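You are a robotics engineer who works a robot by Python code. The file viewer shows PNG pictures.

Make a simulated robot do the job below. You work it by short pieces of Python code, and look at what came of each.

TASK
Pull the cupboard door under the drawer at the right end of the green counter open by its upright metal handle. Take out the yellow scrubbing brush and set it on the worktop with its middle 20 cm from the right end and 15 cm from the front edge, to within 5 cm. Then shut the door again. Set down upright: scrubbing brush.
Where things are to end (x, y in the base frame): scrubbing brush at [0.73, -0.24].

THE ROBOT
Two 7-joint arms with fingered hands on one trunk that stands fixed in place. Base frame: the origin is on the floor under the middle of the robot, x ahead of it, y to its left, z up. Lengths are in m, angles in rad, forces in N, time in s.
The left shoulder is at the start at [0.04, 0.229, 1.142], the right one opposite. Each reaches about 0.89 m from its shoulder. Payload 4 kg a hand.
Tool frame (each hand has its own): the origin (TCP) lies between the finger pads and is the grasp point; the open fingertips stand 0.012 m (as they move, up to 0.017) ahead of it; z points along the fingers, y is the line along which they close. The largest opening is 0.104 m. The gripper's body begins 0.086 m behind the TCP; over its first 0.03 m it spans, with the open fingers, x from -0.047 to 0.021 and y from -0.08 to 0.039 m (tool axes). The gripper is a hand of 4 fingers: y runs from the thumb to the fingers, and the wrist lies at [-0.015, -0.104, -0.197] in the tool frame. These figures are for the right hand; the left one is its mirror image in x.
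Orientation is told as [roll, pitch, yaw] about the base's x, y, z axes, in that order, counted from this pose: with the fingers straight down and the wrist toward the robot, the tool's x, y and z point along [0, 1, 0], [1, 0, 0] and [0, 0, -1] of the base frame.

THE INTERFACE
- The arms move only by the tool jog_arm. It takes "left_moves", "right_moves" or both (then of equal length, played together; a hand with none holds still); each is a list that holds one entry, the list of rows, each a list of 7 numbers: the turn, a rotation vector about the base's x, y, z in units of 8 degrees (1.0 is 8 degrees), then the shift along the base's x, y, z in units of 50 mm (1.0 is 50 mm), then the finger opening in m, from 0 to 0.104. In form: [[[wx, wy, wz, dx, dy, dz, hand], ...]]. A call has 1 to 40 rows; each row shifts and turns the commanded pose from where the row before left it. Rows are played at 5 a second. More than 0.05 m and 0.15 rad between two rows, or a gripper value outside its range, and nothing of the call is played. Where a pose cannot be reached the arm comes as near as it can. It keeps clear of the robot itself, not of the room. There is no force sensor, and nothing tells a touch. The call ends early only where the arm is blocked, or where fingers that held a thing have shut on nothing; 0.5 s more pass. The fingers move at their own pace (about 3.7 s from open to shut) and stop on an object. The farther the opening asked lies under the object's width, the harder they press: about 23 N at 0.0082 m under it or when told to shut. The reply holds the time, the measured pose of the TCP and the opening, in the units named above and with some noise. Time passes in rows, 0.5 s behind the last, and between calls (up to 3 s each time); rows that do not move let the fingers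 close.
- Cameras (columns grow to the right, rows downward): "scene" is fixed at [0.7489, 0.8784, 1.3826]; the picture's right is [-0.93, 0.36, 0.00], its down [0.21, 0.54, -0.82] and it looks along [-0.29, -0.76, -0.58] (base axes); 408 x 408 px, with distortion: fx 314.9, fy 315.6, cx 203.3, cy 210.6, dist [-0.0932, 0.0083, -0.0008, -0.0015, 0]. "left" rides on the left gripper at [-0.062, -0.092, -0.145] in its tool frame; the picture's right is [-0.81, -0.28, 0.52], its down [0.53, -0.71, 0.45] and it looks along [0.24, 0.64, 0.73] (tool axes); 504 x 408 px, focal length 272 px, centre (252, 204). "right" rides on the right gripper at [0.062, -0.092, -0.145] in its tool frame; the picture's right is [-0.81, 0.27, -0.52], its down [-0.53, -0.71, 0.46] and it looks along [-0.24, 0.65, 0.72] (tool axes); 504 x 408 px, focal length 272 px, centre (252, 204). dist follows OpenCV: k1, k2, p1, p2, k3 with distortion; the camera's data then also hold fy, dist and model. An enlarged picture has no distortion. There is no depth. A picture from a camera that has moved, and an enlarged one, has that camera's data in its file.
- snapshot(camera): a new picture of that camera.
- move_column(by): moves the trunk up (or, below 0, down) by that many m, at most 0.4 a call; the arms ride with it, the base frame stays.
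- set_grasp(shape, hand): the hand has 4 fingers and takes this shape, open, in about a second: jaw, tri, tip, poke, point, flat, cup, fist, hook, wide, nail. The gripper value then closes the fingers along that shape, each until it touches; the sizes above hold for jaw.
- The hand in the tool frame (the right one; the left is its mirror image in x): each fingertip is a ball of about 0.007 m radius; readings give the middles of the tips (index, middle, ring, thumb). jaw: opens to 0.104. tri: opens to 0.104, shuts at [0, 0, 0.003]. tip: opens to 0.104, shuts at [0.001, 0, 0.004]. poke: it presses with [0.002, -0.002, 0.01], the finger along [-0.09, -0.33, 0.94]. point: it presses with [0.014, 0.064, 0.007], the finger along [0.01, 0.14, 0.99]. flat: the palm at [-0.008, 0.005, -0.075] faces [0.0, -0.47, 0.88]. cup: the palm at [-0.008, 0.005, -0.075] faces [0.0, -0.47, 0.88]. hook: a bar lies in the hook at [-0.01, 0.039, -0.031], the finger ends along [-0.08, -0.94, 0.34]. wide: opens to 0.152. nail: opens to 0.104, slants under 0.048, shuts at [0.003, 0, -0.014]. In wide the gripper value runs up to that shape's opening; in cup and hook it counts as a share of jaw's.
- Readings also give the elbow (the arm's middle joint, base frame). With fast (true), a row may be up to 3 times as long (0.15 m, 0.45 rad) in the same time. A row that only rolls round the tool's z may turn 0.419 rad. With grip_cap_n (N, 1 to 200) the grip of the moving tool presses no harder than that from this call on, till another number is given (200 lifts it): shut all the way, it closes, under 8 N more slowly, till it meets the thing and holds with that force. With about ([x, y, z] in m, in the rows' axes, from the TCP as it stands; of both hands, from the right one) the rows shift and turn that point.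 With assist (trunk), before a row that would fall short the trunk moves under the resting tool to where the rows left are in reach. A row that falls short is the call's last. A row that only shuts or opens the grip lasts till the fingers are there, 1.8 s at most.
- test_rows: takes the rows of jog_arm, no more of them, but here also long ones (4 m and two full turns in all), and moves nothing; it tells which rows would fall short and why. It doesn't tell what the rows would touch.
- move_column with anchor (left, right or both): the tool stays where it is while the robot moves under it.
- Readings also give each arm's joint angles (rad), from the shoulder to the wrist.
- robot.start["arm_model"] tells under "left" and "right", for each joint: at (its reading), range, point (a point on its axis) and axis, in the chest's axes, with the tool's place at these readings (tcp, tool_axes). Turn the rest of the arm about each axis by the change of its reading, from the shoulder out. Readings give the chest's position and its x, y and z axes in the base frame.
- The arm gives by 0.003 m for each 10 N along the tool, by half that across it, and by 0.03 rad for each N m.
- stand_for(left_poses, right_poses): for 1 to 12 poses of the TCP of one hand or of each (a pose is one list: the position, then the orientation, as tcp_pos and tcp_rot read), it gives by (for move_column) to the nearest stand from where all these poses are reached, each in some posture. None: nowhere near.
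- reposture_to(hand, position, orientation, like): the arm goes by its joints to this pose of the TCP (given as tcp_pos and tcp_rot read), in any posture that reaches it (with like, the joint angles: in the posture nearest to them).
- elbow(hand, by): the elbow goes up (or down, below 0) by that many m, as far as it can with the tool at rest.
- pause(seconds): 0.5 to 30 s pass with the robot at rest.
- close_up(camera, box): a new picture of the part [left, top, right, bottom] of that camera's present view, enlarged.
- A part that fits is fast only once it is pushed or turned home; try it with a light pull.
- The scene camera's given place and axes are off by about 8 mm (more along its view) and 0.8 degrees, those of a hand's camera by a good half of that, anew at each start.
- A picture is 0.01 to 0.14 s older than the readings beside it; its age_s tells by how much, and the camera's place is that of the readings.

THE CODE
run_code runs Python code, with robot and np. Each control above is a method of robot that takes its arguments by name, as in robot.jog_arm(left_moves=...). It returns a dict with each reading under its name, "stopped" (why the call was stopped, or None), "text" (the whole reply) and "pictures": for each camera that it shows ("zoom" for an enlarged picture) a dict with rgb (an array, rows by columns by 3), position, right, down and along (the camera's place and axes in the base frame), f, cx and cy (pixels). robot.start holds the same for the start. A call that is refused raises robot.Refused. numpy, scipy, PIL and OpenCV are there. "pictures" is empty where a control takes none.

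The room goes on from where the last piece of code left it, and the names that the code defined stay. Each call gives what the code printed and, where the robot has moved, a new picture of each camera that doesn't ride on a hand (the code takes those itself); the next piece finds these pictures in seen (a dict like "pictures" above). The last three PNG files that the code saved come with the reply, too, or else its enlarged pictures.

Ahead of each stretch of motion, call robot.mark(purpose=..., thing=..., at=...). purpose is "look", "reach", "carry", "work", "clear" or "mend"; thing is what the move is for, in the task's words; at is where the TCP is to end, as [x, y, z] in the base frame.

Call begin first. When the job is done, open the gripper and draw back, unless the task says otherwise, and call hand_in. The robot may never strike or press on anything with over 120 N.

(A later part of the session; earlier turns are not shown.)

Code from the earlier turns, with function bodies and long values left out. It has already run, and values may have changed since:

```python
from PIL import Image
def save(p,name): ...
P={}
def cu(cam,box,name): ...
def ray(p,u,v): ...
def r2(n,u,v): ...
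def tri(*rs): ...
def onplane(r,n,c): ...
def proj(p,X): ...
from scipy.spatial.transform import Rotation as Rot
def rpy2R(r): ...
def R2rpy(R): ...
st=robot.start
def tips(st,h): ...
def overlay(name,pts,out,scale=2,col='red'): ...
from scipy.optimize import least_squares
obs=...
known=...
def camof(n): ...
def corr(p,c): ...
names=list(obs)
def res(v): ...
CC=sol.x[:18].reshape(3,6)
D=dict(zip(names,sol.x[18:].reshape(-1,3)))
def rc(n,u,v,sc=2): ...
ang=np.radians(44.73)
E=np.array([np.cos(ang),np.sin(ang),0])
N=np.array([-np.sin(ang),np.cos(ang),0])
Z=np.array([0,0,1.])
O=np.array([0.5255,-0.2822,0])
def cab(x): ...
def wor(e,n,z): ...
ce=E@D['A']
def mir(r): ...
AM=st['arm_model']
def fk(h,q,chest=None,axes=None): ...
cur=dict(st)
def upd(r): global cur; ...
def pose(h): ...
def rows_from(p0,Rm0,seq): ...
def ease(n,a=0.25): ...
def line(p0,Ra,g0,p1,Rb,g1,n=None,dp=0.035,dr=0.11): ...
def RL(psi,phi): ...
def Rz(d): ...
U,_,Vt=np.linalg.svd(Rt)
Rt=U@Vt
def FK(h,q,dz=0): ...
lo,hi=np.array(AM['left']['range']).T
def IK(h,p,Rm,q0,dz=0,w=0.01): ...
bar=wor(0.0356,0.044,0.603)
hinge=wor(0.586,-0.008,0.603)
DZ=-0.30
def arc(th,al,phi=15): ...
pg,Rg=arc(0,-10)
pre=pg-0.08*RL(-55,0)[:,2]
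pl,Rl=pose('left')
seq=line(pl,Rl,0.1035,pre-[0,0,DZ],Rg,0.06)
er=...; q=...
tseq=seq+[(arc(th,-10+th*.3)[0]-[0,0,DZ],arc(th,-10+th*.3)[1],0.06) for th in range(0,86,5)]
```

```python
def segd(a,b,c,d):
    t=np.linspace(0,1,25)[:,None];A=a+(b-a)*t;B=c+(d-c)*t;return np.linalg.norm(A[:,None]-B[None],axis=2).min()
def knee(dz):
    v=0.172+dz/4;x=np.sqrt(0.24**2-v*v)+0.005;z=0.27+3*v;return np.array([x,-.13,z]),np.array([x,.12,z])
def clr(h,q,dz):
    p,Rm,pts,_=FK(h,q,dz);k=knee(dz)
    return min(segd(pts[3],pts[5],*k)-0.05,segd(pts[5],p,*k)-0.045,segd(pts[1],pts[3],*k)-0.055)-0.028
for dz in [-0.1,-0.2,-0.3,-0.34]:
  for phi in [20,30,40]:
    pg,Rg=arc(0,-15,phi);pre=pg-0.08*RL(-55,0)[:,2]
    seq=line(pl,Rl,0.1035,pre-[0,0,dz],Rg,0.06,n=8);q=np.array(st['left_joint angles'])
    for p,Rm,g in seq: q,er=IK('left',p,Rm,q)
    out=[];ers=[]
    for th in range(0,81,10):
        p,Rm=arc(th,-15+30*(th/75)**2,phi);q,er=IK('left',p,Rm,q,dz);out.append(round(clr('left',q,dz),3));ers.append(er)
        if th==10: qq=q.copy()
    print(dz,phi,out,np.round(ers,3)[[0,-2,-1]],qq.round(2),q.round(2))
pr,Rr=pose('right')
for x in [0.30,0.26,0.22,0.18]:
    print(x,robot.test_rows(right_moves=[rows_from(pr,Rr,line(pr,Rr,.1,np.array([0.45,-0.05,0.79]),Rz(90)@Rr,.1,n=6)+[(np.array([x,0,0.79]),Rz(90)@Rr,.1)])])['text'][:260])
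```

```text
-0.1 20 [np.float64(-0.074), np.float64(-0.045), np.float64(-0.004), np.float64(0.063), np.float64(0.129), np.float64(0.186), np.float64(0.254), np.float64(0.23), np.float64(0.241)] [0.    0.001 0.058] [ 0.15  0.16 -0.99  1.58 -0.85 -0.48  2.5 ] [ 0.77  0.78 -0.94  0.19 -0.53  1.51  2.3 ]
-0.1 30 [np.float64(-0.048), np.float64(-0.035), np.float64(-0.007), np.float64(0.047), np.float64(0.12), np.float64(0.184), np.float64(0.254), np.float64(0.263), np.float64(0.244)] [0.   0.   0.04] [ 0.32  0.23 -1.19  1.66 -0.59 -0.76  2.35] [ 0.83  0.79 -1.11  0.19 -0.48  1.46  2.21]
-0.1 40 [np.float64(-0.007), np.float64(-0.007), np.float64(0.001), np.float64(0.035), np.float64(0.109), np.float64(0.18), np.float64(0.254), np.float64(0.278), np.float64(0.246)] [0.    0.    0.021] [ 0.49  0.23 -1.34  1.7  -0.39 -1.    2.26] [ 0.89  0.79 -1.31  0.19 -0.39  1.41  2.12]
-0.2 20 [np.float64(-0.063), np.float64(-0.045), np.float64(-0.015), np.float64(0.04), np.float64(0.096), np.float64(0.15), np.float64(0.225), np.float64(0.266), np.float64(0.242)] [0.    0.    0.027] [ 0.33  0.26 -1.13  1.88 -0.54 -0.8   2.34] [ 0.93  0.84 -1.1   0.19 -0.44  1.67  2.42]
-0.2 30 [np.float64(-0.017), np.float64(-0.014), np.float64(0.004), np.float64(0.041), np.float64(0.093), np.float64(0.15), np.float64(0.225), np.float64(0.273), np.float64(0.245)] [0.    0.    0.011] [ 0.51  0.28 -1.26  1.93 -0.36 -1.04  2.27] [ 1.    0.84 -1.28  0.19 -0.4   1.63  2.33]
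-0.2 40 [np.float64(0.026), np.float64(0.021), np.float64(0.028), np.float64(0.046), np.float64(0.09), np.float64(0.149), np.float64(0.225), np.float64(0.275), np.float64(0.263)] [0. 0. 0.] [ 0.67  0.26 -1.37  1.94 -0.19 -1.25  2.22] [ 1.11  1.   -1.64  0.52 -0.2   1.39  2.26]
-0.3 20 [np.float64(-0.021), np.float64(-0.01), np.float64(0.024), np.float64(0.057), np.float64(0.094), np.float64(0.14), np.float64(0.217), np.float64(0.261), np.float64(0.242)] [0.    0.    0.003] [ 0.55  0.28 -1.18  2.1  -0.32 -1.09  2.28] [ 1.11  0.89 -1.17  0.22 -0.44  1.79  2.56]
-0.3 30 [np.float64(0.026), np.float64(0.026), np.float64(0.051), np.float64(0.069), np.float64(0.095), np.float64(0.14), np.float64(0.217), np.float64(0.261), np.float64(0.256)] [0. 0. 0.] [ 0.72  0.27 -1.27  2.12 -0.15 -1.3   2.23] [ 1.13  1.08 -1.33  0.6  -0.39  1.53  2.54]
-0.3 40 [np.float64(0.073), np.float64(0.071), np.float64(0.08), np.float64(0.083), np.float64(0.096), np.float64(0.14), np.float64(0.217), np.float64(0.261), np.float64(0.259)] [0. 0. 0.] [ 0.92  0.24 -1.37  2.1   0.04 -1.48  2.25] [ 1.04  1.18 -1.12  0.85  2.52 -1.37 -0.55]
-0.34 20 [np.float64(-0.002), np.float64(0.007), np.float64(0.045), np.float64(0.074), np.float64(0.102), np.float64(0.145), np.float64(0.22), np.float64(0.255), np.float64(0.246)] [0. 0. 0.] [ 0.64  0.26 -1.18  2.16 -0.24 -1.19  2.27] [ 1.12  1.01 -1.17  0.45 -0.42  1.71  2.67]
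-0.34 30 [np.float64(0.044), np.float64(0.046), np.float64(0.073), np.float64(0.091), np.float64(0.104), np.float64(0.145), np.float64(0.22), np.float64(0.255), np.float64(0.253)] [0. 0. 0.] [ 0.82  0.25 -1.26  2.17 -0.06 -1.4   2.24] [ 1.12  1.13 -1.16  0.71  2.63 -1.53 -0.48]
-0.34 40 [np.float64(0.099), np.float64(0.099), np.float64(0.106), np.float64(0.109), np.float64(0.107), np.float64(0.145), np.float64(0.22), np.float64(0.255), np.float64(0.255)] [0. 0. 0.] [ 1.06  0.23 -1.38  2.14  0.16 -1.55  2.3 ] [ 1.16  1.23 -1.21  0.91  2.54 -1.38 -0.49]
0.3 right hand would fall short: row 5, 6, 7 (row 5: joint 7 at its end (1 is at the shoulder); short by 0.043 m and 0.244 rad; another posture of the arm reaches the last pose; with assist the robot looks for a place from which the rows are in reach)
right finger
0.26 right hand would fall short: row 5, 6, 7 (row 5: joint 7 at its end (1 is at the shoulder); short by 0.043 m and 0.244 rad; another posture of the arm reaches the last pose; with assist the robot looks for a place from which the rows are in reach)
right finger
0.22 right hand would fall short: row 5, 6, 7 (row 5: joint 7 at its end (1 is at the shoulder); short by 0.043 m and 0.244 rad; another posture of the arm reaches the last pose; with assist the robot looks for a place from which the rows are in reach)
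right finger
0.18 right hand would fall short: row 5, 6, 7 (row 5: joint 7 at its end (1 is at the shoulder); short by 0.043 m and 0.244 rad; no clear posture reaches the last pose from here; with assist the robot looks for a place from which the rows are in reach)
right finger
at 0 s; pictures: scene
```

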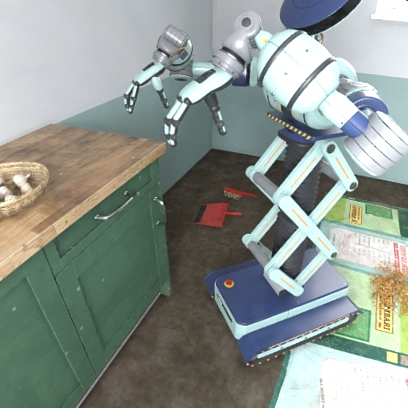

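```python
DZ=-0.32;PHI=35
def alf(th): return -15+30*(th/75)**2
pg,Rg=arc(0,alf(0),PHI);pre=pg-0.09*Rg[:,2];print(cab(pre))
sl=line(pl,Rl,0.1035,pre-[0,0,DZ],Rg,0.05,n=16)
sr=line(pr,Rr,0.1035,np.array([0.39,-0.40,1.07]),rpy2R([0,-0.2,0]),0.1035,n=16)
print(np.abs(np.array(rows_from(pl,Rl,sl))).max(0))
print(robot.test_rows(left_moves=[rows_from(pl,Rl,sl)],right_moves=[rows_from(pr,Rr,sr)])['text'])
ex=[(arc(th,alf(th),PHI)[0]-[0,0,DZ],arc(th,alf(th),PHI)[1],0.05) for th in range(0,81,4)]
print(robot.test_rows(left_moves=[rows_from(pl,Rl,sl+ex)],right_moves=[rows_from(pr,Rr,sr+[sr[-1]]*len(ex))])['text'])
```

```text
[0.0547 0.1152 0.6546]
[0.52714424 0.14025085 0.26414267 0.08833587 0.67307399 0.25559081
 0.10255957]
every row is in reach
left fingertips at the last pose, as now bent (base frame): [[0.534, -0.138, 0.977], [0.53, -0.129, 0.962], [0.525, -0.118, 0.951], [0.43, -0.192, 0.972]]
right fingertips at the last pose, as now bent (base frame): [[0.446, -0.394, 1.077], [0.447, -0.411, 1.077], [0.446, -0.428, 1.08], [0.331, -0.4, 1.055]]
every row is in reach
left fingertips at the last pose, as now bent (base frame): [[0.58, 0.463, 0.925], [0.583, 0.472, 0.911], [0.588, 0.484, 0.899], [0.468, 0.5, 0.921]]
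right fingertips at the last pose, as now bent (base frame): [[0.446, -0.394, 1.077], [0.447, -0.411, 1.077], [0.446, -0.428, 1.08], [0.331, -0.4, 1.055]]
at 0 s; pictures: scene
```

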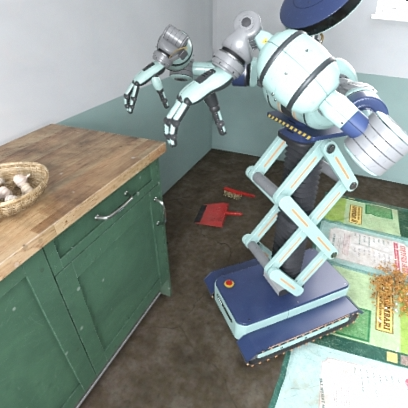

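```python
robot.mark(purpose='reach',thing='upright metal handle of the cupboard door',at=[float(x) for x in pg])
r=upd(robot.jog_arm(left_moves=[rows_from(pl,Rl,sl)],right_moves=[rows_from(pr,Rr,sr)]));print(r['text'])
def snap(c,name):
    p=robot.snapshot(camera=c)['pictures'][c];P[name]=p
    im=Image.fromarray(np.asarray(p['rgb']).astype(np.uint8));im.resize((im.width*2,im.height*2),Image.LANCZOS).save(name+'.png')
snap('left','l1');snap('right','r1')
print(cab(tips(cur,'left')),cab(tips(cur,'right')),clr('left',cur['left_joint angles'],DZ))
```

```text
time: 4.4
left_tcp_pos: [0.4812, -0.1604, 0.9735]
left_tcp_rot: [-0.957, 0.001, 0.516]
left_gripper_width: 0.0508
left_shape: jaw
left_fingertips: [[-0.0067, 0.0311, 0.004], [0.0115, 0.0319, 0.0042], [0.0269, 0.0334, 0.0001], [-0.0005, -0.0322, 0.0031]]
left_joint angles: [1.077, 0.136, -1.372, 2.101, 0.068, -1.689, 2.429]
left_elbow: [0.3459, 0.2455, 0.9815]
right_tcp_pos: [0.3891, -0.4033, 1.067]
right_tcp_rot: [-0.003, -0.199, -0.001]
right_gripper_width: 0.1036
right_shape: jaw
right_fingertips: [[0.006, 0.0576, 0.0024], [-0.0114, 0.059, 0.0037], [-0.0274, 0.0586, -0.0003], [-0.0008, -0.0597, 0.0022]]
right_joint angles: [1.358, 1.871, -0.967, 2.464, -1.766, 1.096, -2.416]
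right_elbow: [-0.0317, -0.567, 1.1726]
left joints allow a turn about the tool's z of: [6.283, -1.047]
right joints allow a turn about the tool's z of: [1.047, -0.349]
trunk travel left (down, up): [-0.347, 0.16]
chest position: [0.0165, -0.0133, 1.1437]
chest axes: [[0.9999, 0.0006, -0.0138], [-0.0004, 0.9999, 0.012], [0.0139, -0.012, 0.9998]]
[[0.0824 0.1027 0.9766]
 [0.0859 0.1124 0.9616]
 [0.0905 0.1239 0.9514]
 [0.0224 0.1234 0.9722]] [[-0.1375 -0.0259  1.076 ]
 [-0.1486 -0.0394  1.0751]
 [-0.1607 -0.0499  1.079 ]
 [-0.2239  0.0503  1.053 ]] 0.10618279486680013
at 4 s; pictures: scene, l1.png, r1.png
```

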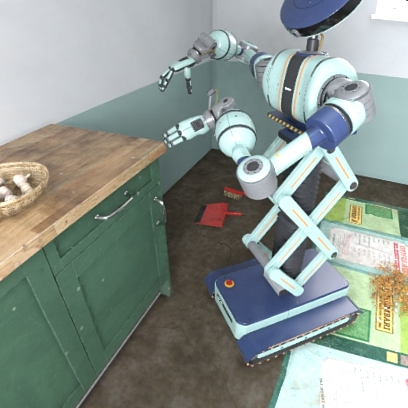

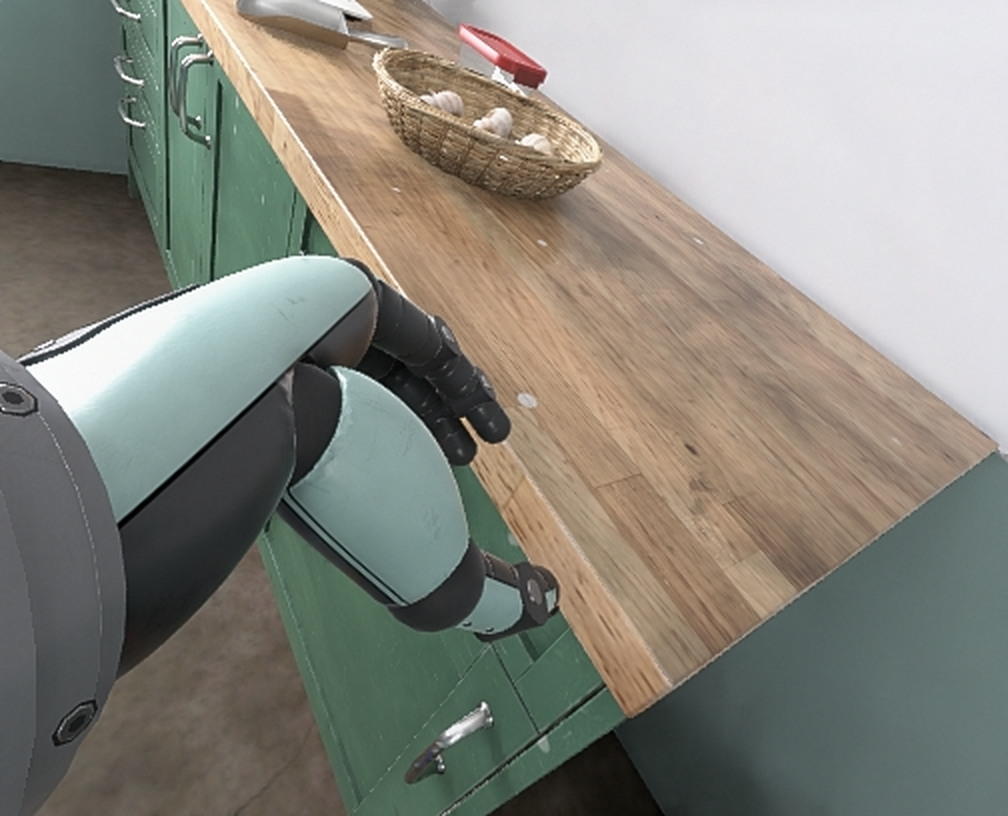

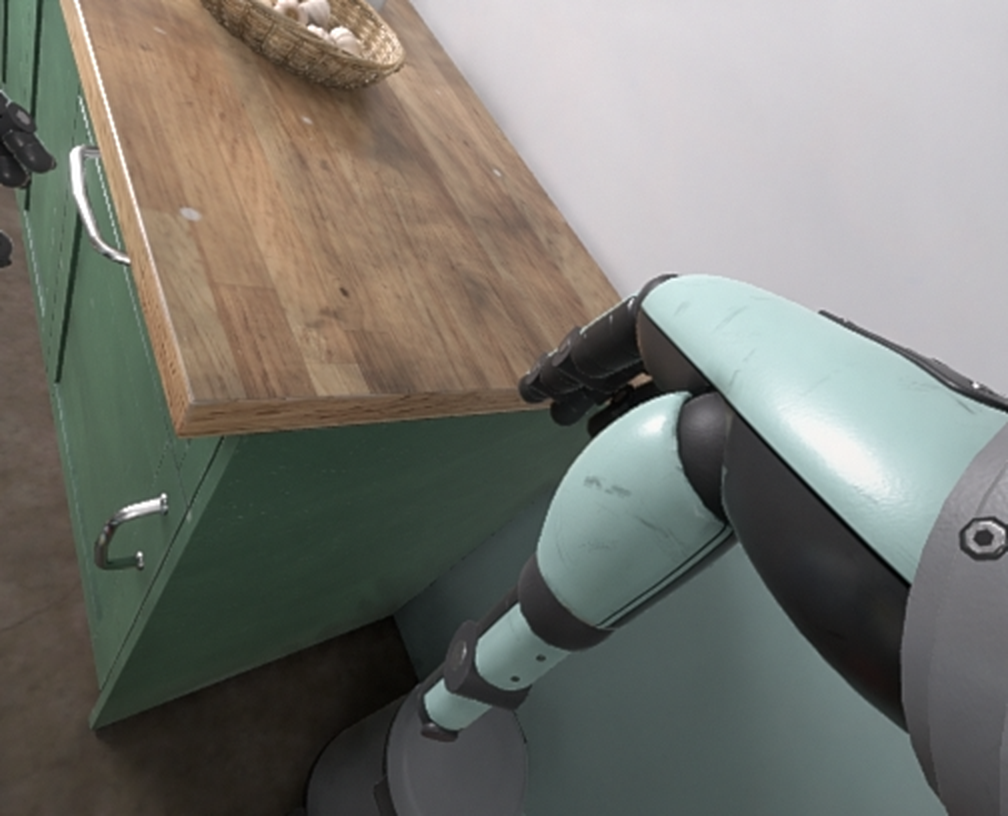

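```python
print('A',tri(rc('l1',485,714),rc('r1',164,503)),'B',tri(rc('l1',441,765),rc('r1',140,560)))
print('T',tri(rc('l1',527,400),rc('r1',190,214)),'corner',tri(rc('l1',672,688),rc('r1',187,405)))
print('bin',[onplane(rc('r1',455,770),Z,z) for z in (0.3,0.5,0.65)])
r=upd(robot.move_column(by=DZ));print(r['text'])
snap('left','l2');snap('right','r2')
```

```text
A (array([ 0.5509, -0.2569,  0.6646]), [0.0031, 0.0031]) B (array([ 0.5457, -0.258 ,  0.547 ]), [0.0033, 0.0033])
T (array([ 0.6273, -0.1749,  0.9088]), [0.0025, 0.0025]) corner (array([ 0.482 , -0.2686,  0.9074]), [0.0036, 0.0036])
bin [array([ 0.5632, -0.8013,  0.3   ]), array([ 0.4975, -0.6976,  0.5   ]), array([ 0.4482, -0.6198,  0.65  ])]
time: 8.8
left_tcp_pos: [0.4798, -0.1596, 0.6543]
left_tcp_rot: [-0.957, 0.001, 0.516]
left_gripper_width: 0.0508
left_shape: jaw
left_fingertips: [[-0.0067, 0.0311, 0.004], [0.0115, 0.0319, 0.0042], [0.0269, 0.0334, 0.0001], [-0.0005, -0.0322, 0.0031]]
left_joint angles: [1.08, 0.129, -1.374, 2.084, 0.07, -1.679, 2.431]
left_elbow: [0.3448, 0.2458, 0.6662]
right_tcp_pos: [0.3875, -0.402, 0.7475]
right_tcp_rot: [-0.002, -0.199, -0.001]
right_gripper_width: 0.1036
right_shape: jaw
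right_fingertips: [[0.006, 0.0576, 0.0024], [-0.0114, 0.059, 0.0037], [-0.0274, 0.0586, -0.0003], [-0.0008, -0.0597, 0.0022]]
right_joint angles: [1.374, 1.861, -0.988, 2.449, -1.77, 1.096, -2.428]
right_elbow: [-0.0277, -0.5679, 0.8518]
trunk travel left (down, up): [-0.027, 0.48]
chest position: [0.0108, -0.0095, 0.8256]
chest axes: [[0.9999, 0.0004, -0.0138], [-0.0002, 0.9999, 0.0121], [0.0138, -0.0121, 0.9998]]
at 9 s; pictures: scene, l2.png, r2.png
```

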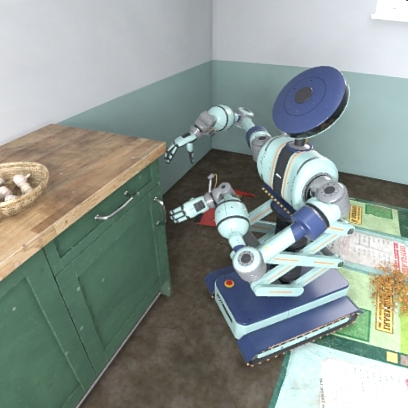

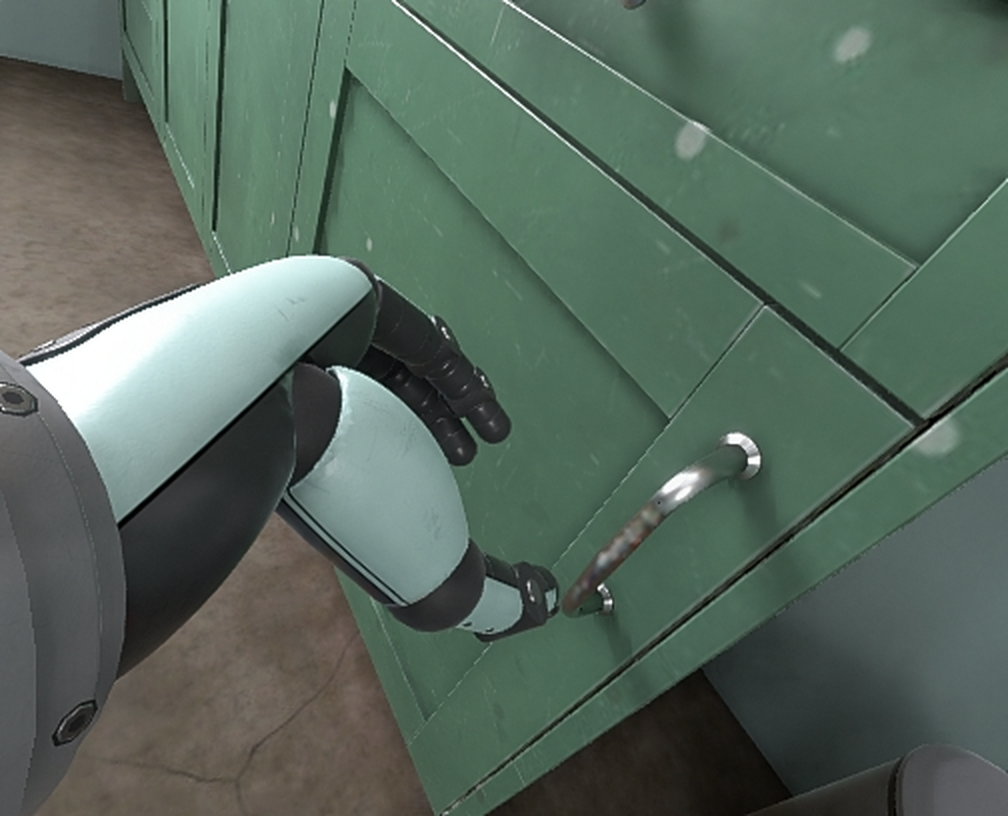

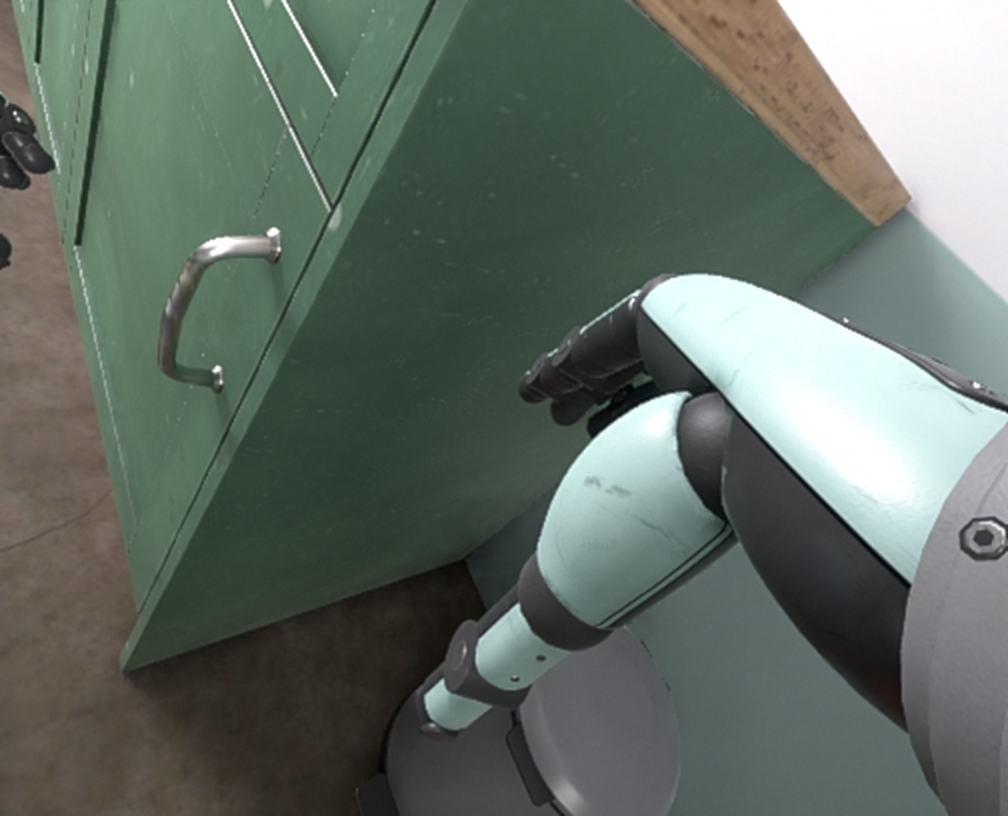

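```python
obs['A']+=[('l1',485,714),('r1',164,503),('l2',739,456),('r2',275,245)]
obs['B']+=[('l1',441,765),('r1',140,560),('l2',603,599),('r2',219,378)]
obs['C']+=[('l2',917,428),('r2',331,211)]
obs['D']+=[('l2',669,417)]
obs['G']+=[('l2',345,68)];obs['H']+=[('r2',75,245)]
obs['S1']+=[('l2',333,109)];obs['S2']+=[('l2',296,233)];obs['S3']+=[('l2',369,244),('r2',132,78)]
obs['T']+=[('l1',527,400),('r1',190,214)]
obs['K']=[('l1',672,688),('r1',187,405),('s_h',488,57)]
obs['FL']+=[('r2',120,661)]
tl2=tips(cur,'left')
known+=[('l2',493,426,tl2[0]),('l2',460,449,tl2[1])]
names=list(obs);X0=np.array([tri(*[r2(*o) for o in obs[n]])[0] for n in names])
def res(v):
    C=v[:18].reshape(3,6);X=v[18:].reshape(-1,3);r=[];D=dict(zip(names,X))
    for n in names:
        for im,u,w in obs[n]:
            p=corr(P[im],C[camof(im)]);r+=list((proj(p,D[n])[0]-[u/2,w/2])/p['f']/(0.0015 if im[0]=='s' else 0.004))
    for im,u,w,x in known:
        p=corr(P[im],C[camof(im)]);r+=list((proj(p,x)[0]-[u/2,w/2])/p['f']/(0.0015 if im[0]=='s' else 0.007))
    for i,k in enumerate([1,.6,.6]): r+=list(C[i,:3]/(0.012*k))+list(C[i,3:]/(0.008*k))
    for a,b in [('A','B'),('E','F'),('G','H')]: r+=list((D[a]-D[b])[:2]/0.002)
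    for a,b in [('C','E'),('D','G')]: r.append((D[a]-D[b])[2]/0.002)
    r.append(D['FL'][2]/0.004)
    return np.array(r)
sol=least_squares(res,np.r_[CC.ravel(),X0.ravel()])
CC=sol.x[:18].reshape(3,6);print(CC.round(4),sol.cost,len(sol.fun))
D=dict(zip(names,sol.x[18:].reshape(-1,3)))
for n in names:print(n,D[n].round(4),cab(D[n]))
ce=E@(D['A']+D['B'])/2
for uv in [(192,268),(180,297),(171,322),(166,352)]: print(uv,cab(onplane(rc('r2',*uv),E,ce)))
for uv in [(652,515),(628,540),(604,565),(585,587)]: print(uv,cab(onplane(rc('l2',*uv),N,N@O+0.043)))
cu('scene',[180,160,360,340],'s_k')
```

```text
[[ 0.0124 -0.0085  0.0074 -0.007  -0.0033 -0.0018]
 [ 0.0049  0.0052  0.0024 -0.0016  0.005  -0.0045]
 [-0.0067  0.0013 -0.0053 -0.0014 -0.0024 -0.0035]] 22.34362959636408 175
A [ 0.5493 -0.2561  0.6661] [0.0353 0.0018 0.6661]
B [ 0.5489 -0.2569  0.5387] [0.0344 0.0016 0.5387]
C [ 0.5254 -0.2819  0.7217] [1.000e-04 3.000e-04 7.217e-01]
D [ 0.5784 -0.2318  0.6506] [ 0.073  -0.0014  0.6506]
E [0.9413 0.1308 0.7226] [0.5861 0.0008 0.7226]
F [0.9423 0.1314 0.1598] [5.872e-01 5.000e-04 1.598e-01]
G [0.8907 0.081  0.6515] [0.5151 0.0011 0.6515]
H [0.8918 0.0805 0.2215] [ 5.155e-01 -1.000e-04  2.215e-01]
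S1 [0.8979 0.0896 0.6112] [0.5262 0.0021 0.6112]
S2 [0.9275 0.1196 0.4529] [0.5684 0.0026 0.4529]
S3 [0.8227 0.0029 0.5375] [ 0.4118 -0.0066  0.5375]
S4 [1.0446 0.2241 0.7306] [ 0.7251 -0.0056  0.7306]
S5 [0.9893 0.18   0.4217] [0.6548 0.002  0.4217]
S6 [0.8797 0.0646 0.7629] [ 0.4957 -0.0029  0.7629]
T [ 0.6266 -0.1726  0.9092] [0.1489 0.0067 0.9092]
FL [ 5.228e-01 -2.875e-01  2.000e-04] [-0.0056 -0.0019  0.0002]
K [ 0.4797 -0.2668  0.9081] [-0.0218  0.0432  0.9081]
(192, 268) [0.0348 0.0394 0.6415]
(180, 297) [0.0348 0.0408 0.618 ]
(171, 322) [0.0349 0.0415 0.5961]
(166, 352) [0.0348 0.0391 0.5676]
(652, 515) [0.034  0.043  0.6403]
(628, 540) [0.0344 0.0429 0.6208]
(604, 565) [0.0347 0.043  0.5992]
(585, 587) [0.0343 0.043  0.5793]
s_k (408, 408, 3) 685.0 51.4 113.5
at 9 s; pictures: s_k.png
```

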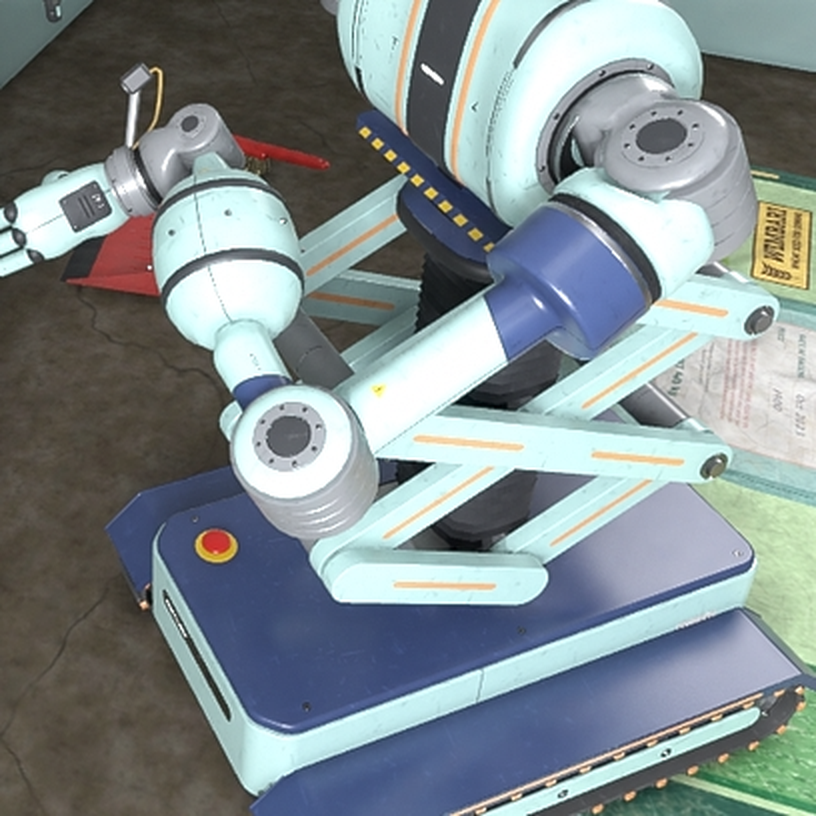

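```python
bar=wor(0.0347,0.042,0.603);hinge=wor(0.586,-0.006,0.603)
pg,Rg=arc(0,alf(0),PHI);tgt=pg+0.001*RL(-60,0)[:,2]
pl,Rl=pose('left')
robot.mark(purpose='reach',thing='upright metal handle of the cupboard door',at=[float(x) for x in tgt])
r=upd(robot.jog_arm(left_moves=[rows_from(pl,Rl,line(pl,Rl,0.05,tgt,Rg,0.036,n=6))]));print(r['text'],tgt)
snap('left','l3');cu('right',[20,80,180,210],'r3');cu('scene',[140,185,200,245],'s3')
```

```text
time: 10.5
left_tcp_pos: [0.522, -0.2297, 0.6028]
left_tcp_rot: [-0.96, 0.001, 0.518]
left_gripper_width: 0.0368
left_shape: jaw
left_fingertips: [[-0.0058, 0.0247, 0.0037], [0.0113, 0.0253, 0.0027], [0.027, 0.0263, 0.0006], [-0.0002, -0.0252, 0.003]]
left_joint angles: [1.107, -0.028, -1.48, 1.724, 0.038, -1.473, 2.522]
left_elbow: [0.3509, 0.1906, 0.6709]
right_tcp_pos: [0.3874, -0.402, 0.7473]
right_tcp_rot: [-0.003, -0.199, -0.001]
right_gripper_width: 0.1036
right_shape: jaw
right_fingertips: [[0.006, 0.0576, 0.0024], [-0.0114, 0.059, 0.0037], [-0.0274, 0.0586, -0.0003], [-0.0008, -0.0597, 0.0022]]
right_joint angles: [1.374, 1.861, -0.988, 2.449, -1.77, 1.098, -2.428]
right_elbow: [-0.0297, -0.5641, 0.8526]
left joints allow a turn about the tool's z of: [4.014, -1.396]
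trunk travel left (down, up): [-0.027, 0.48]
chest position: [0.0107, -0.0101, 0.8243]
chest axes: [[0.9999, 0.0004, -0.0138], [-0.0002, 0.9999, 0.012], [0.0138, -0.012, 0.9998]] [ 0.52109375 -0.22880721  0.603     ]
r3 (408, 504, 3) 852.6 729.0 389.2
s3 (408, 408, 3) 2132.7 430.4 173.8
at 11 s; pictures: scene, l3.png, r3.png, s3.png
```

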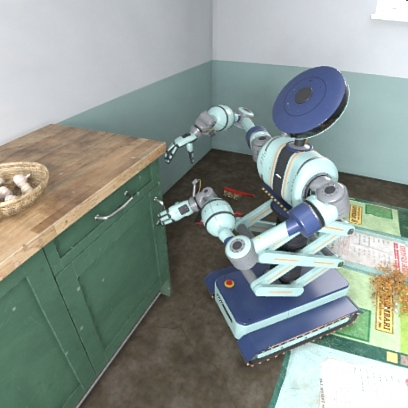

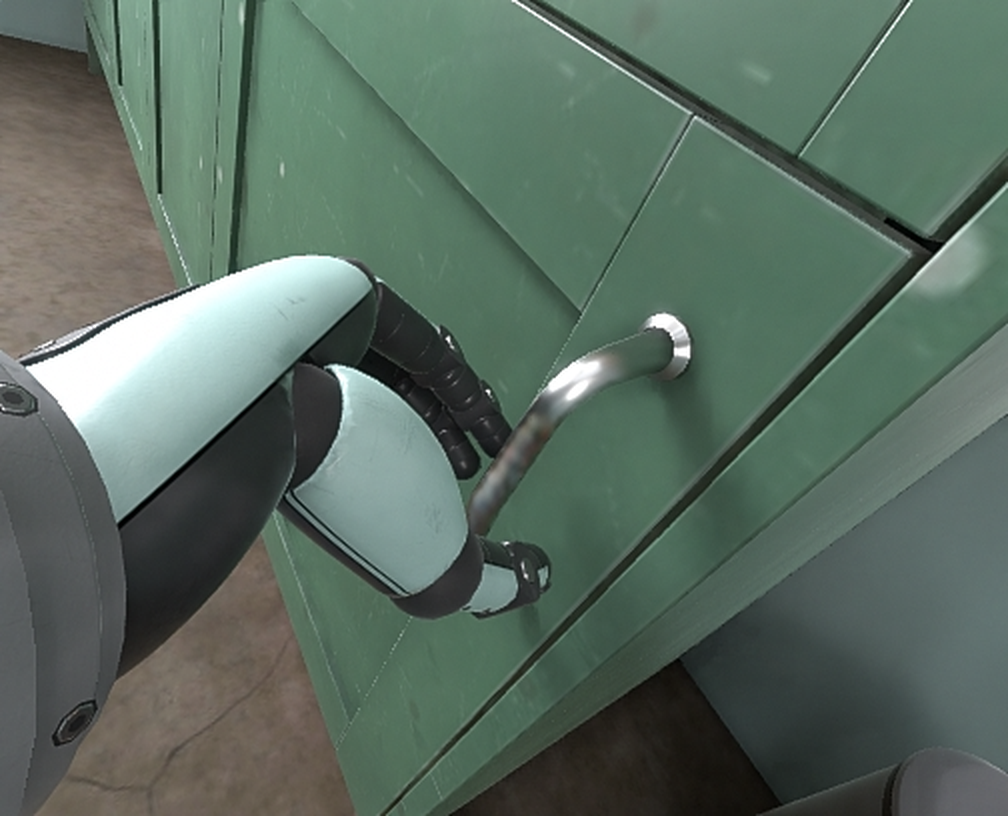

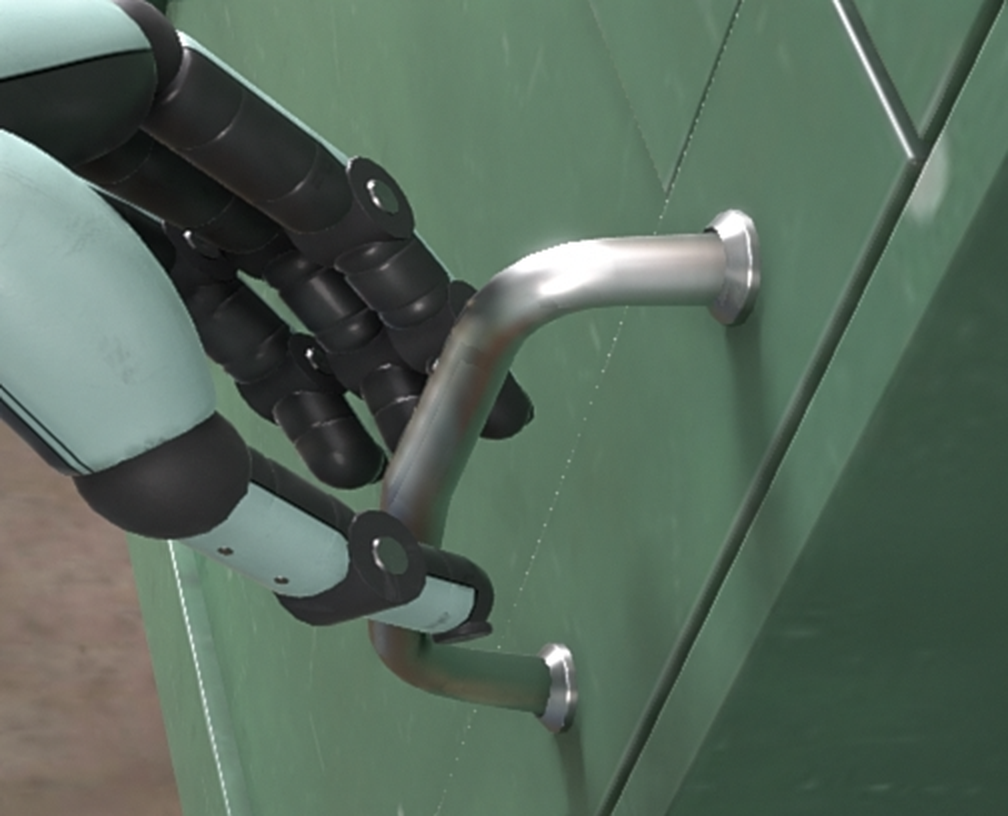

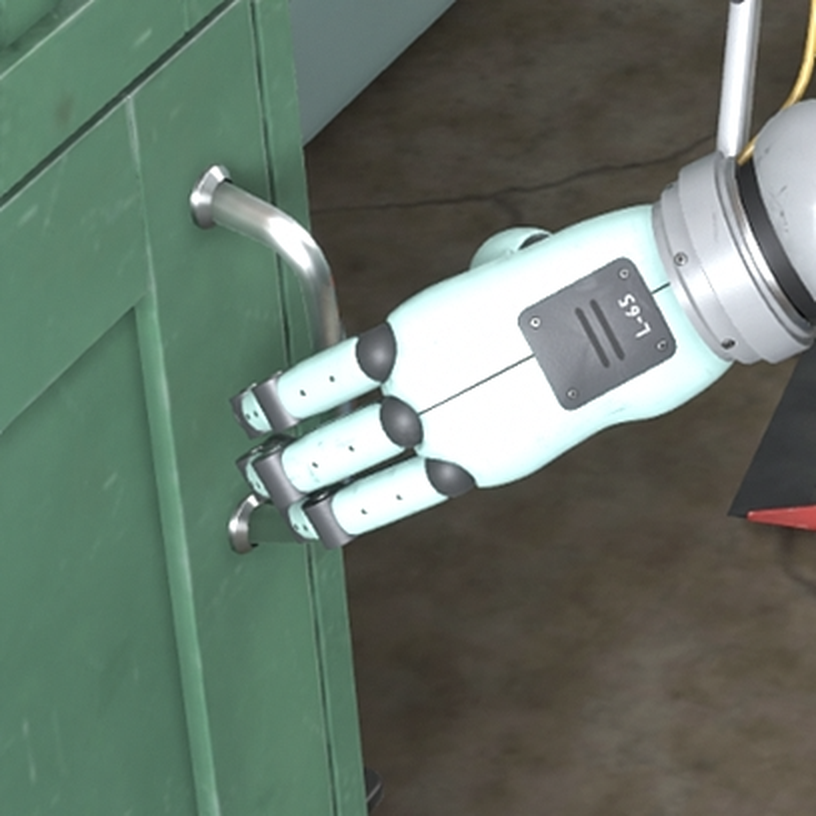

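```python
r=upd(robot.jog_arm(left_moves=[[[0,0,0,0,0,0,0.0]]]));print(r['text'])
snap('left','l4');cu('right',[20,80,180,210],'r4')
```

```text
time: 12.8
left_tcp_pos: [0.5223, -0.2295, 0.6028]
left_tcp_rot: [-0.952, -0.002, 0.522]
left_gripper_width: 0.0032
left_shape: jaw
left_fingertips: [[-0.0021, 0.0028, 0.0025], [0.0096, 0.0087, 0.0036], [0.0268, 0.0052, 0.0003], [-0.0003, -0.0077, 0.0015]]
left_joint angles: [1.108, -0.03, -1.48, 1.723, 0.042, -1.478, 2.513]
left_elbow: [0.3479, 0.1899, 0.671]
right_tcp_pos: [0.3874, -0.402, 0.7471]
right_tcp_rot: [-0.003, -0.199, -0.001]
right_gripper_width: 0.1036
right_shape: jaw
right_fingertips: [[0.006, 0.0576, 0.0024], [-0.0114, 0.059, 0.0037], [-0.0274, 0.0586, -0.0003], [-0.0008, -0.0597, 0.0022]]
right_joint angles: [1.374, 1.861, -0.988, 2.449, -1.77, 1.096, -2.428]
right_elbow: [-0.0297, -0.5641, 0.8526]
left joints allow a turn about the tool's z of: [4.014, -1.396]
trunk travel left (down, up): [-0.027, 0.48]
chest position: [0.0107, -0.0101, 0.8243]
chest axes: [[0.9999, 0.0003, -0.0138], [-0.0001, 0.9999, 0.012], [0.0138, -0.012, 0.9998]]
r4 (408, 504, 3) 852.6 729.0 389.2
at 13 s; pictures: scene, l4.png, r4.png
```

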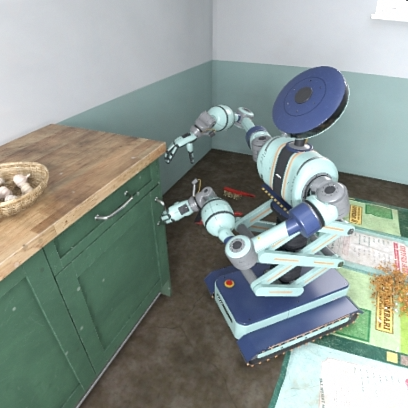

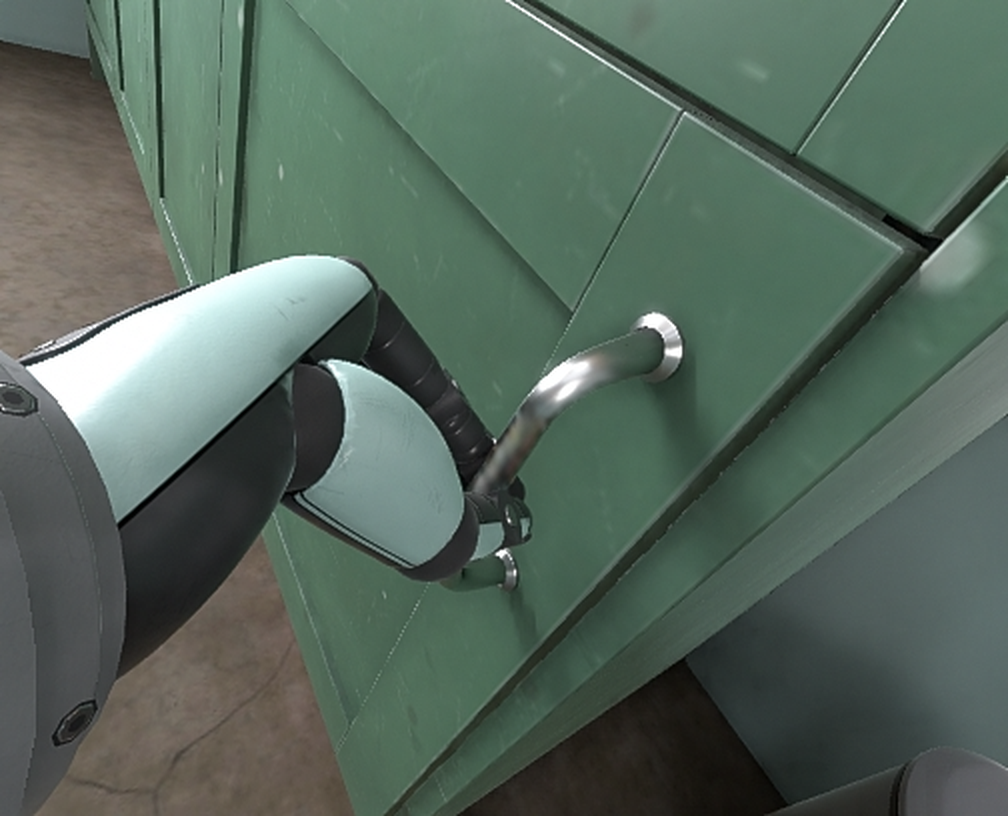

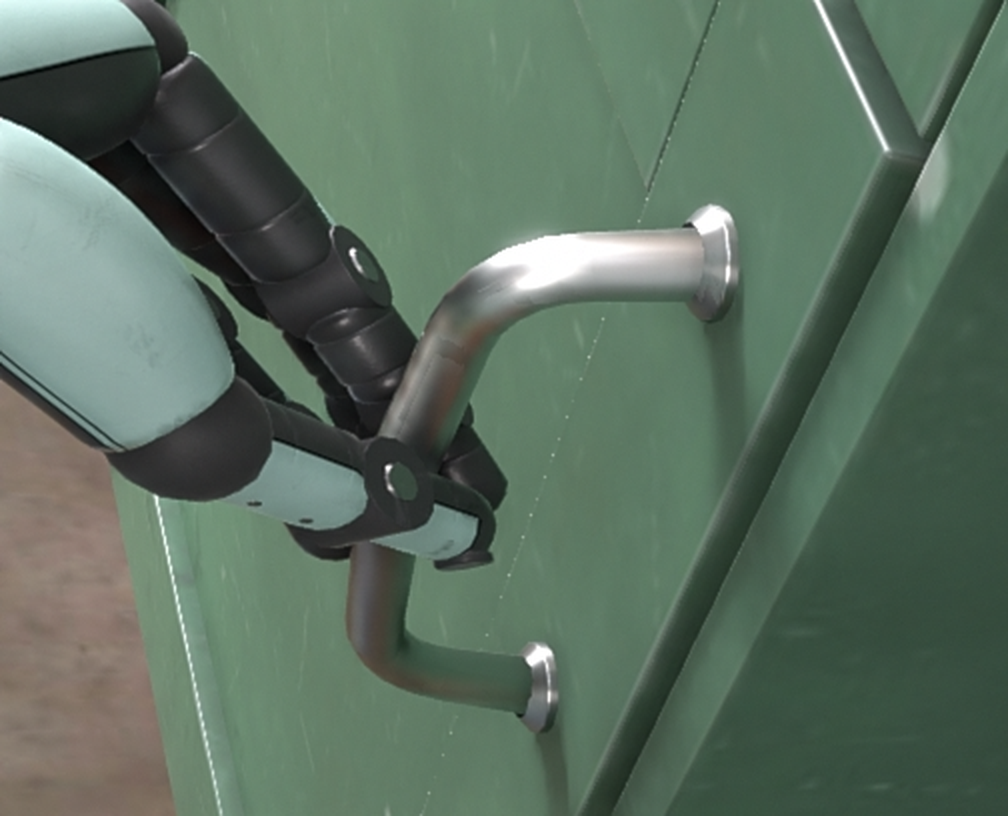

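```python
pl,Rl=pose('left')
b0,Rg0=arc(0.45,-15+0.45,PHI);off=Rg0.T@(pl-b0);print(off)
def dpose(th):
    b,Rm=arc(th,alf(th),PHI);return b+Rm@off,Rm
def dseq(t0,t1,n,g=0.0): return [(*dpose(t0+(t1-t0)*t),g) for t in ease(n)]
print(robot.test_rows(left_moves=[rows_from(pl,Rg0,dseq(0.45,75,36))])['text'])
sq=dseq(0.45,36,17)
robot.mark(purpose='work',thing='cupboard door, pulled open by its upright metal handle',at=[float(x) for x in dpose(72)[0]])
r=upd(robot.jog_arm(left_moves=[rows_from(pl,Rg0,sq)]));print(r['text'],sq[-1][0],R2rpy(sq[-1][1]))
snap('left','l5');snap('right','r5');cu('scene',[30,160,260,390],'s5')
```

```text
[-0.00355446  0.00144832  0.00542498]
every row is in reach
left fingertips at the last pose, as now bent (base frame): [[0.495, 0.434, 0.603], [0.503, 0.439, 0.593], [0.502, 0.451, 0.58], [0.485, 0.439, 0.602]]
time: 16.7
left_tcp_pos: [0.3894, 0.0817, 0.6043]
left_tcp_rot: [-0.959, 0.002, 0.009]
left_gripper_width: 0.0008
left_shape: jaw
left_fingertips: [[-0.0044, 0.0018, 0.0044], [0.0113, 0.0083, 0.0028], [0.0268, 0.0053, -0.0003], [-0.0003, -0.0077, 0.0015]]
left_joint angles: [1.119, 1.265, -1.592, 2.506, 0.223, -0.532, 2.213]
left_elbow: [0.1596, 0.5507, 0.7663]
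right_tcp_pos: [0.387, -0.4022, 0.7472]
right_tcp_rot: [-0.002, -0.199, -0.001]
right_gripper_width: 0.1036
right_shape: jaw
right_fingertips: [[0.006, 0.0576, 0.0024], [-0.0114, 0.059, 0.0037], [-0.0274, 0.0586, -0.0003], [-0.0008, -0.0597, 0.0022]]
right_joint angles: [1.374, 1.859, -0.988, 2.449, -1.772, 1.096, -2.428]
right_elbow: [-0.0297, -0.5641, 0.8526]
left joints allow a turn about the tool's z of: [6.283, -2.793]
trunk travel left (down, up): [-0.027, 0.48]
chest position: [0.0108, -0.0094, 0.8257]
chest axes: [[0.9999, 0.0002, -0.0129], [-0.0001, 0.9999, 0.0121], [0.0129, -0.0121, 0.9998]] [0.39535778 0.08324722 0.6028    ] [-0.95993109  0.          0.01120501]
s5 (408, 408, 3) 528.2 308.9 87.4
at 17 s; pictures: scene, l5.png, r5.png, s5.png
```

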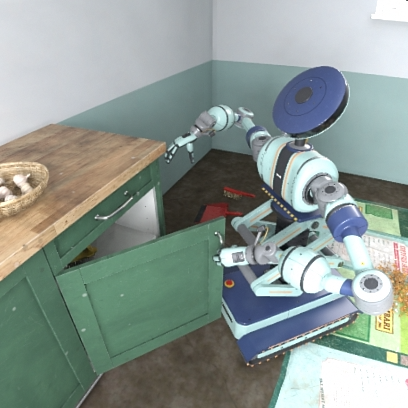

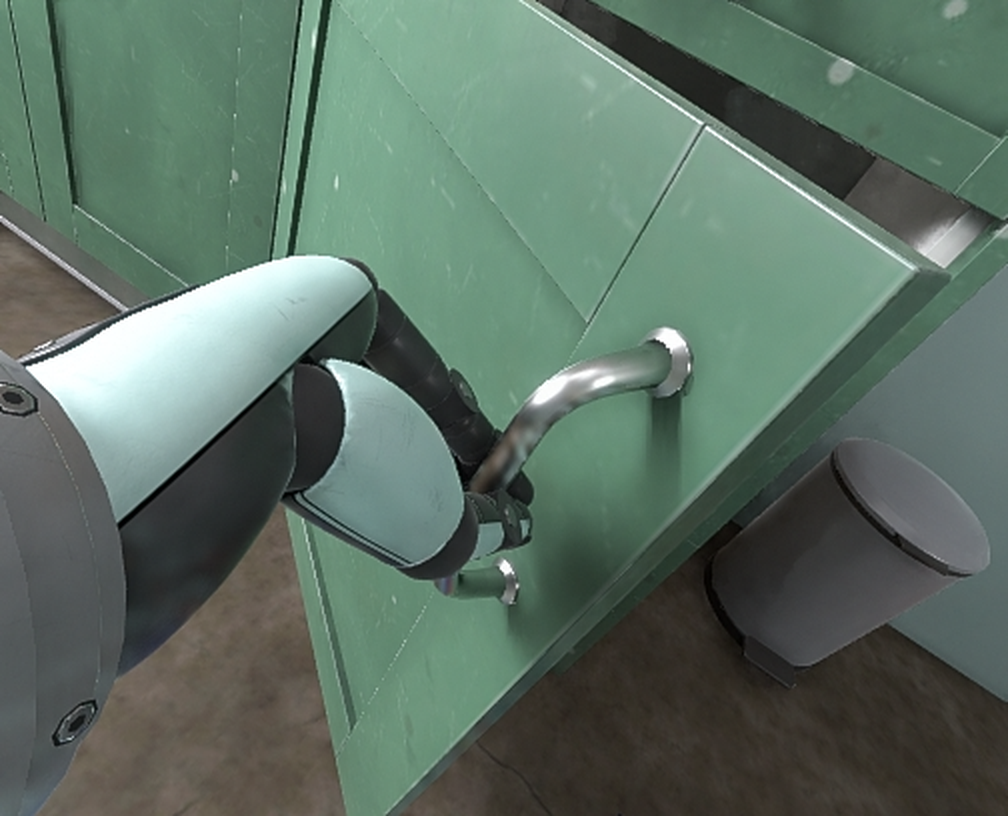

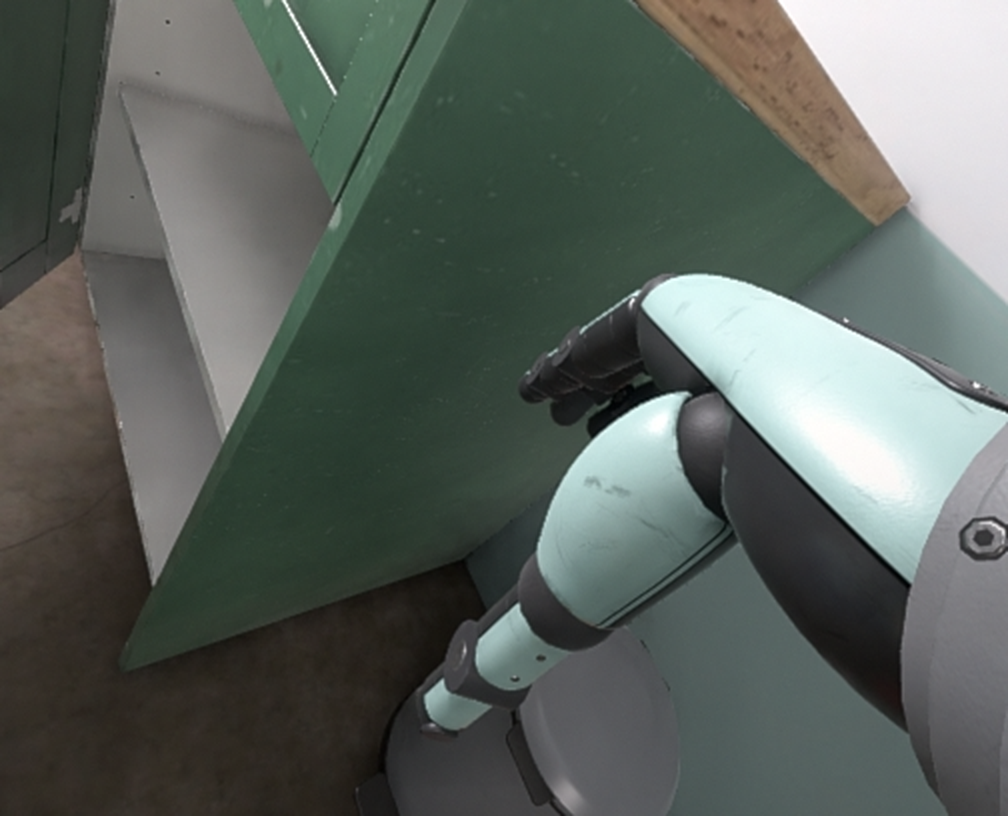

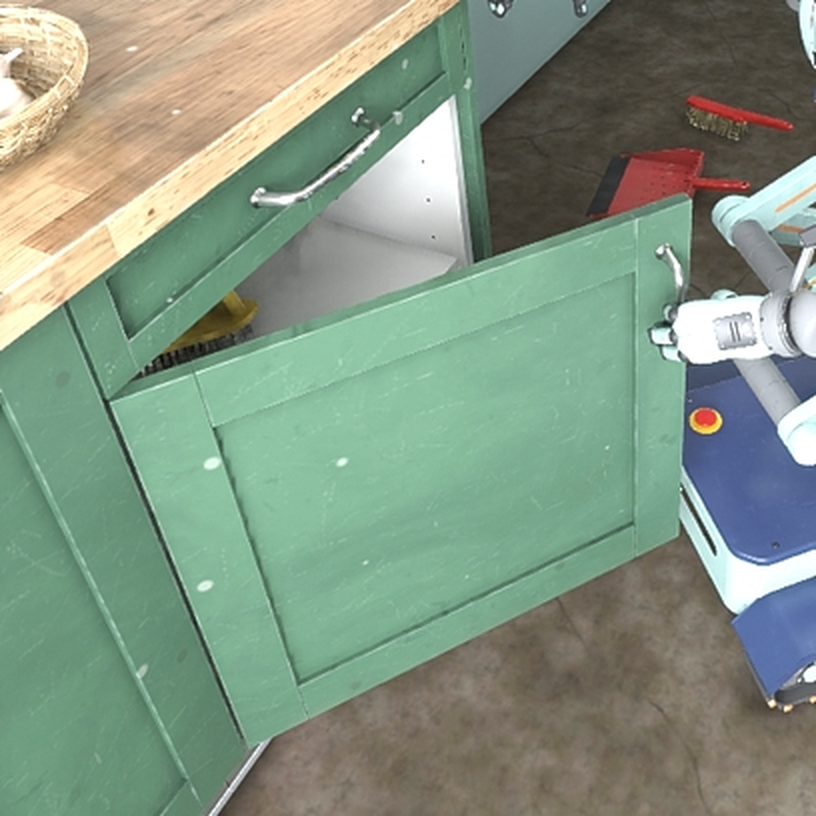

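```python
now={'E':onplane(rc('s5',111,402),Z,D['E'][2]),'F':onplane(rc('s5',246,744),Z,D['F'][2]),'S1':onplane(rc('s5',211,463),Z,D['S1'][2]),'S2':onplane(rc('s5',205,586),Z,D['S2'][2]),'S3':onplane(rc('s5',342,462),Z,D['S3'][2]),'G':onplane(rc('s5',213,427),Z,D['G'][2]),'H':onplane(rc('s5',297,685),Z,D['H'][2]),
'C':onplane(rc('l5',917,268),Z,D['C'][2]),'A':onplane(rc('l5',668,362),Z,D['A'][2]),'D':onplane(rc('l5',588,321),Z,D['D'][2])}
def fit_hinge(now):
    a=np.array([D[k][:2] for k in now]);b=np.array([now[k][:2] for k in now])
    f=lambda v:((a-v[:2])@Rz(-v[2])[:2,:2].T+v[:2]-b).ravel()
    s_=least_squares(f,[.94,.13,36]);print(s_.fun.reshape(-1,2).round(4).tolist());return cab([*s_.x[:2],0]),s_.x[2]
print(fit_hinge(now)); print({k:cab(v) for k,v in now.items()})
print('BR',onplane(rc('s5',678,537),Z,0.159),'C',onplane(rc('s5',689,196),Z,0.722))
for a,b in [((249,741),None)]:pass
print('fender tip',onplane(rc('s5',769,698),Z,0.084),'body',onplane(rc('s5',738,556),Z,0.1975))
cu('scene',[195,270,265,350],'s5b')
```

```text
[[0.0015, -0.0014], [-0.0009, 0.0005], [-0.0006, -0.0002], [0.0001, -0.001], [0.0001, -0.0008], [-0.0007, 0.0013], [-0.0019, 0.0008], [0.0032, -0.005], [0.0007, 0.003], [-0.0014, 0.0029]]
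(array([0.5855, 0.0033, 0.    ]), np.float64(36.86926857143286))
{'E': array([0.5843, 0.003 , 0.7226]), 'F': array([ 0.5854, -0.001 ,  0.1598]), 'S1': array([0.5379, 0.0376, 0.6112]), 'S2': array([0.5721, 0.0138, 0.4529]), 'S3': array([0.4411, 0.1002, 0.5375]), 'G': array([0.5274, 0.0424, 0.6515]), 'H': array([0.5283, 0.0407, 0.2215]), 'C': array([0.1166, 0.3579, 0.7217]), 'A': array([0.1418, 0.3306, 0.6661]), 'D': array([0.1717, 0.304 , 0.6506])}
BR [0.366  0.0534 0.159 ] C [0.3603 0.0397 0.722 ]
fender tip [0.3315 0.2642 0.084 ] body [0.3174 0.1343 0.1975]
s5b (408, 408, 3) 1548.1 68.8 -292.7
at 17 s; pictures: s5b.png
```

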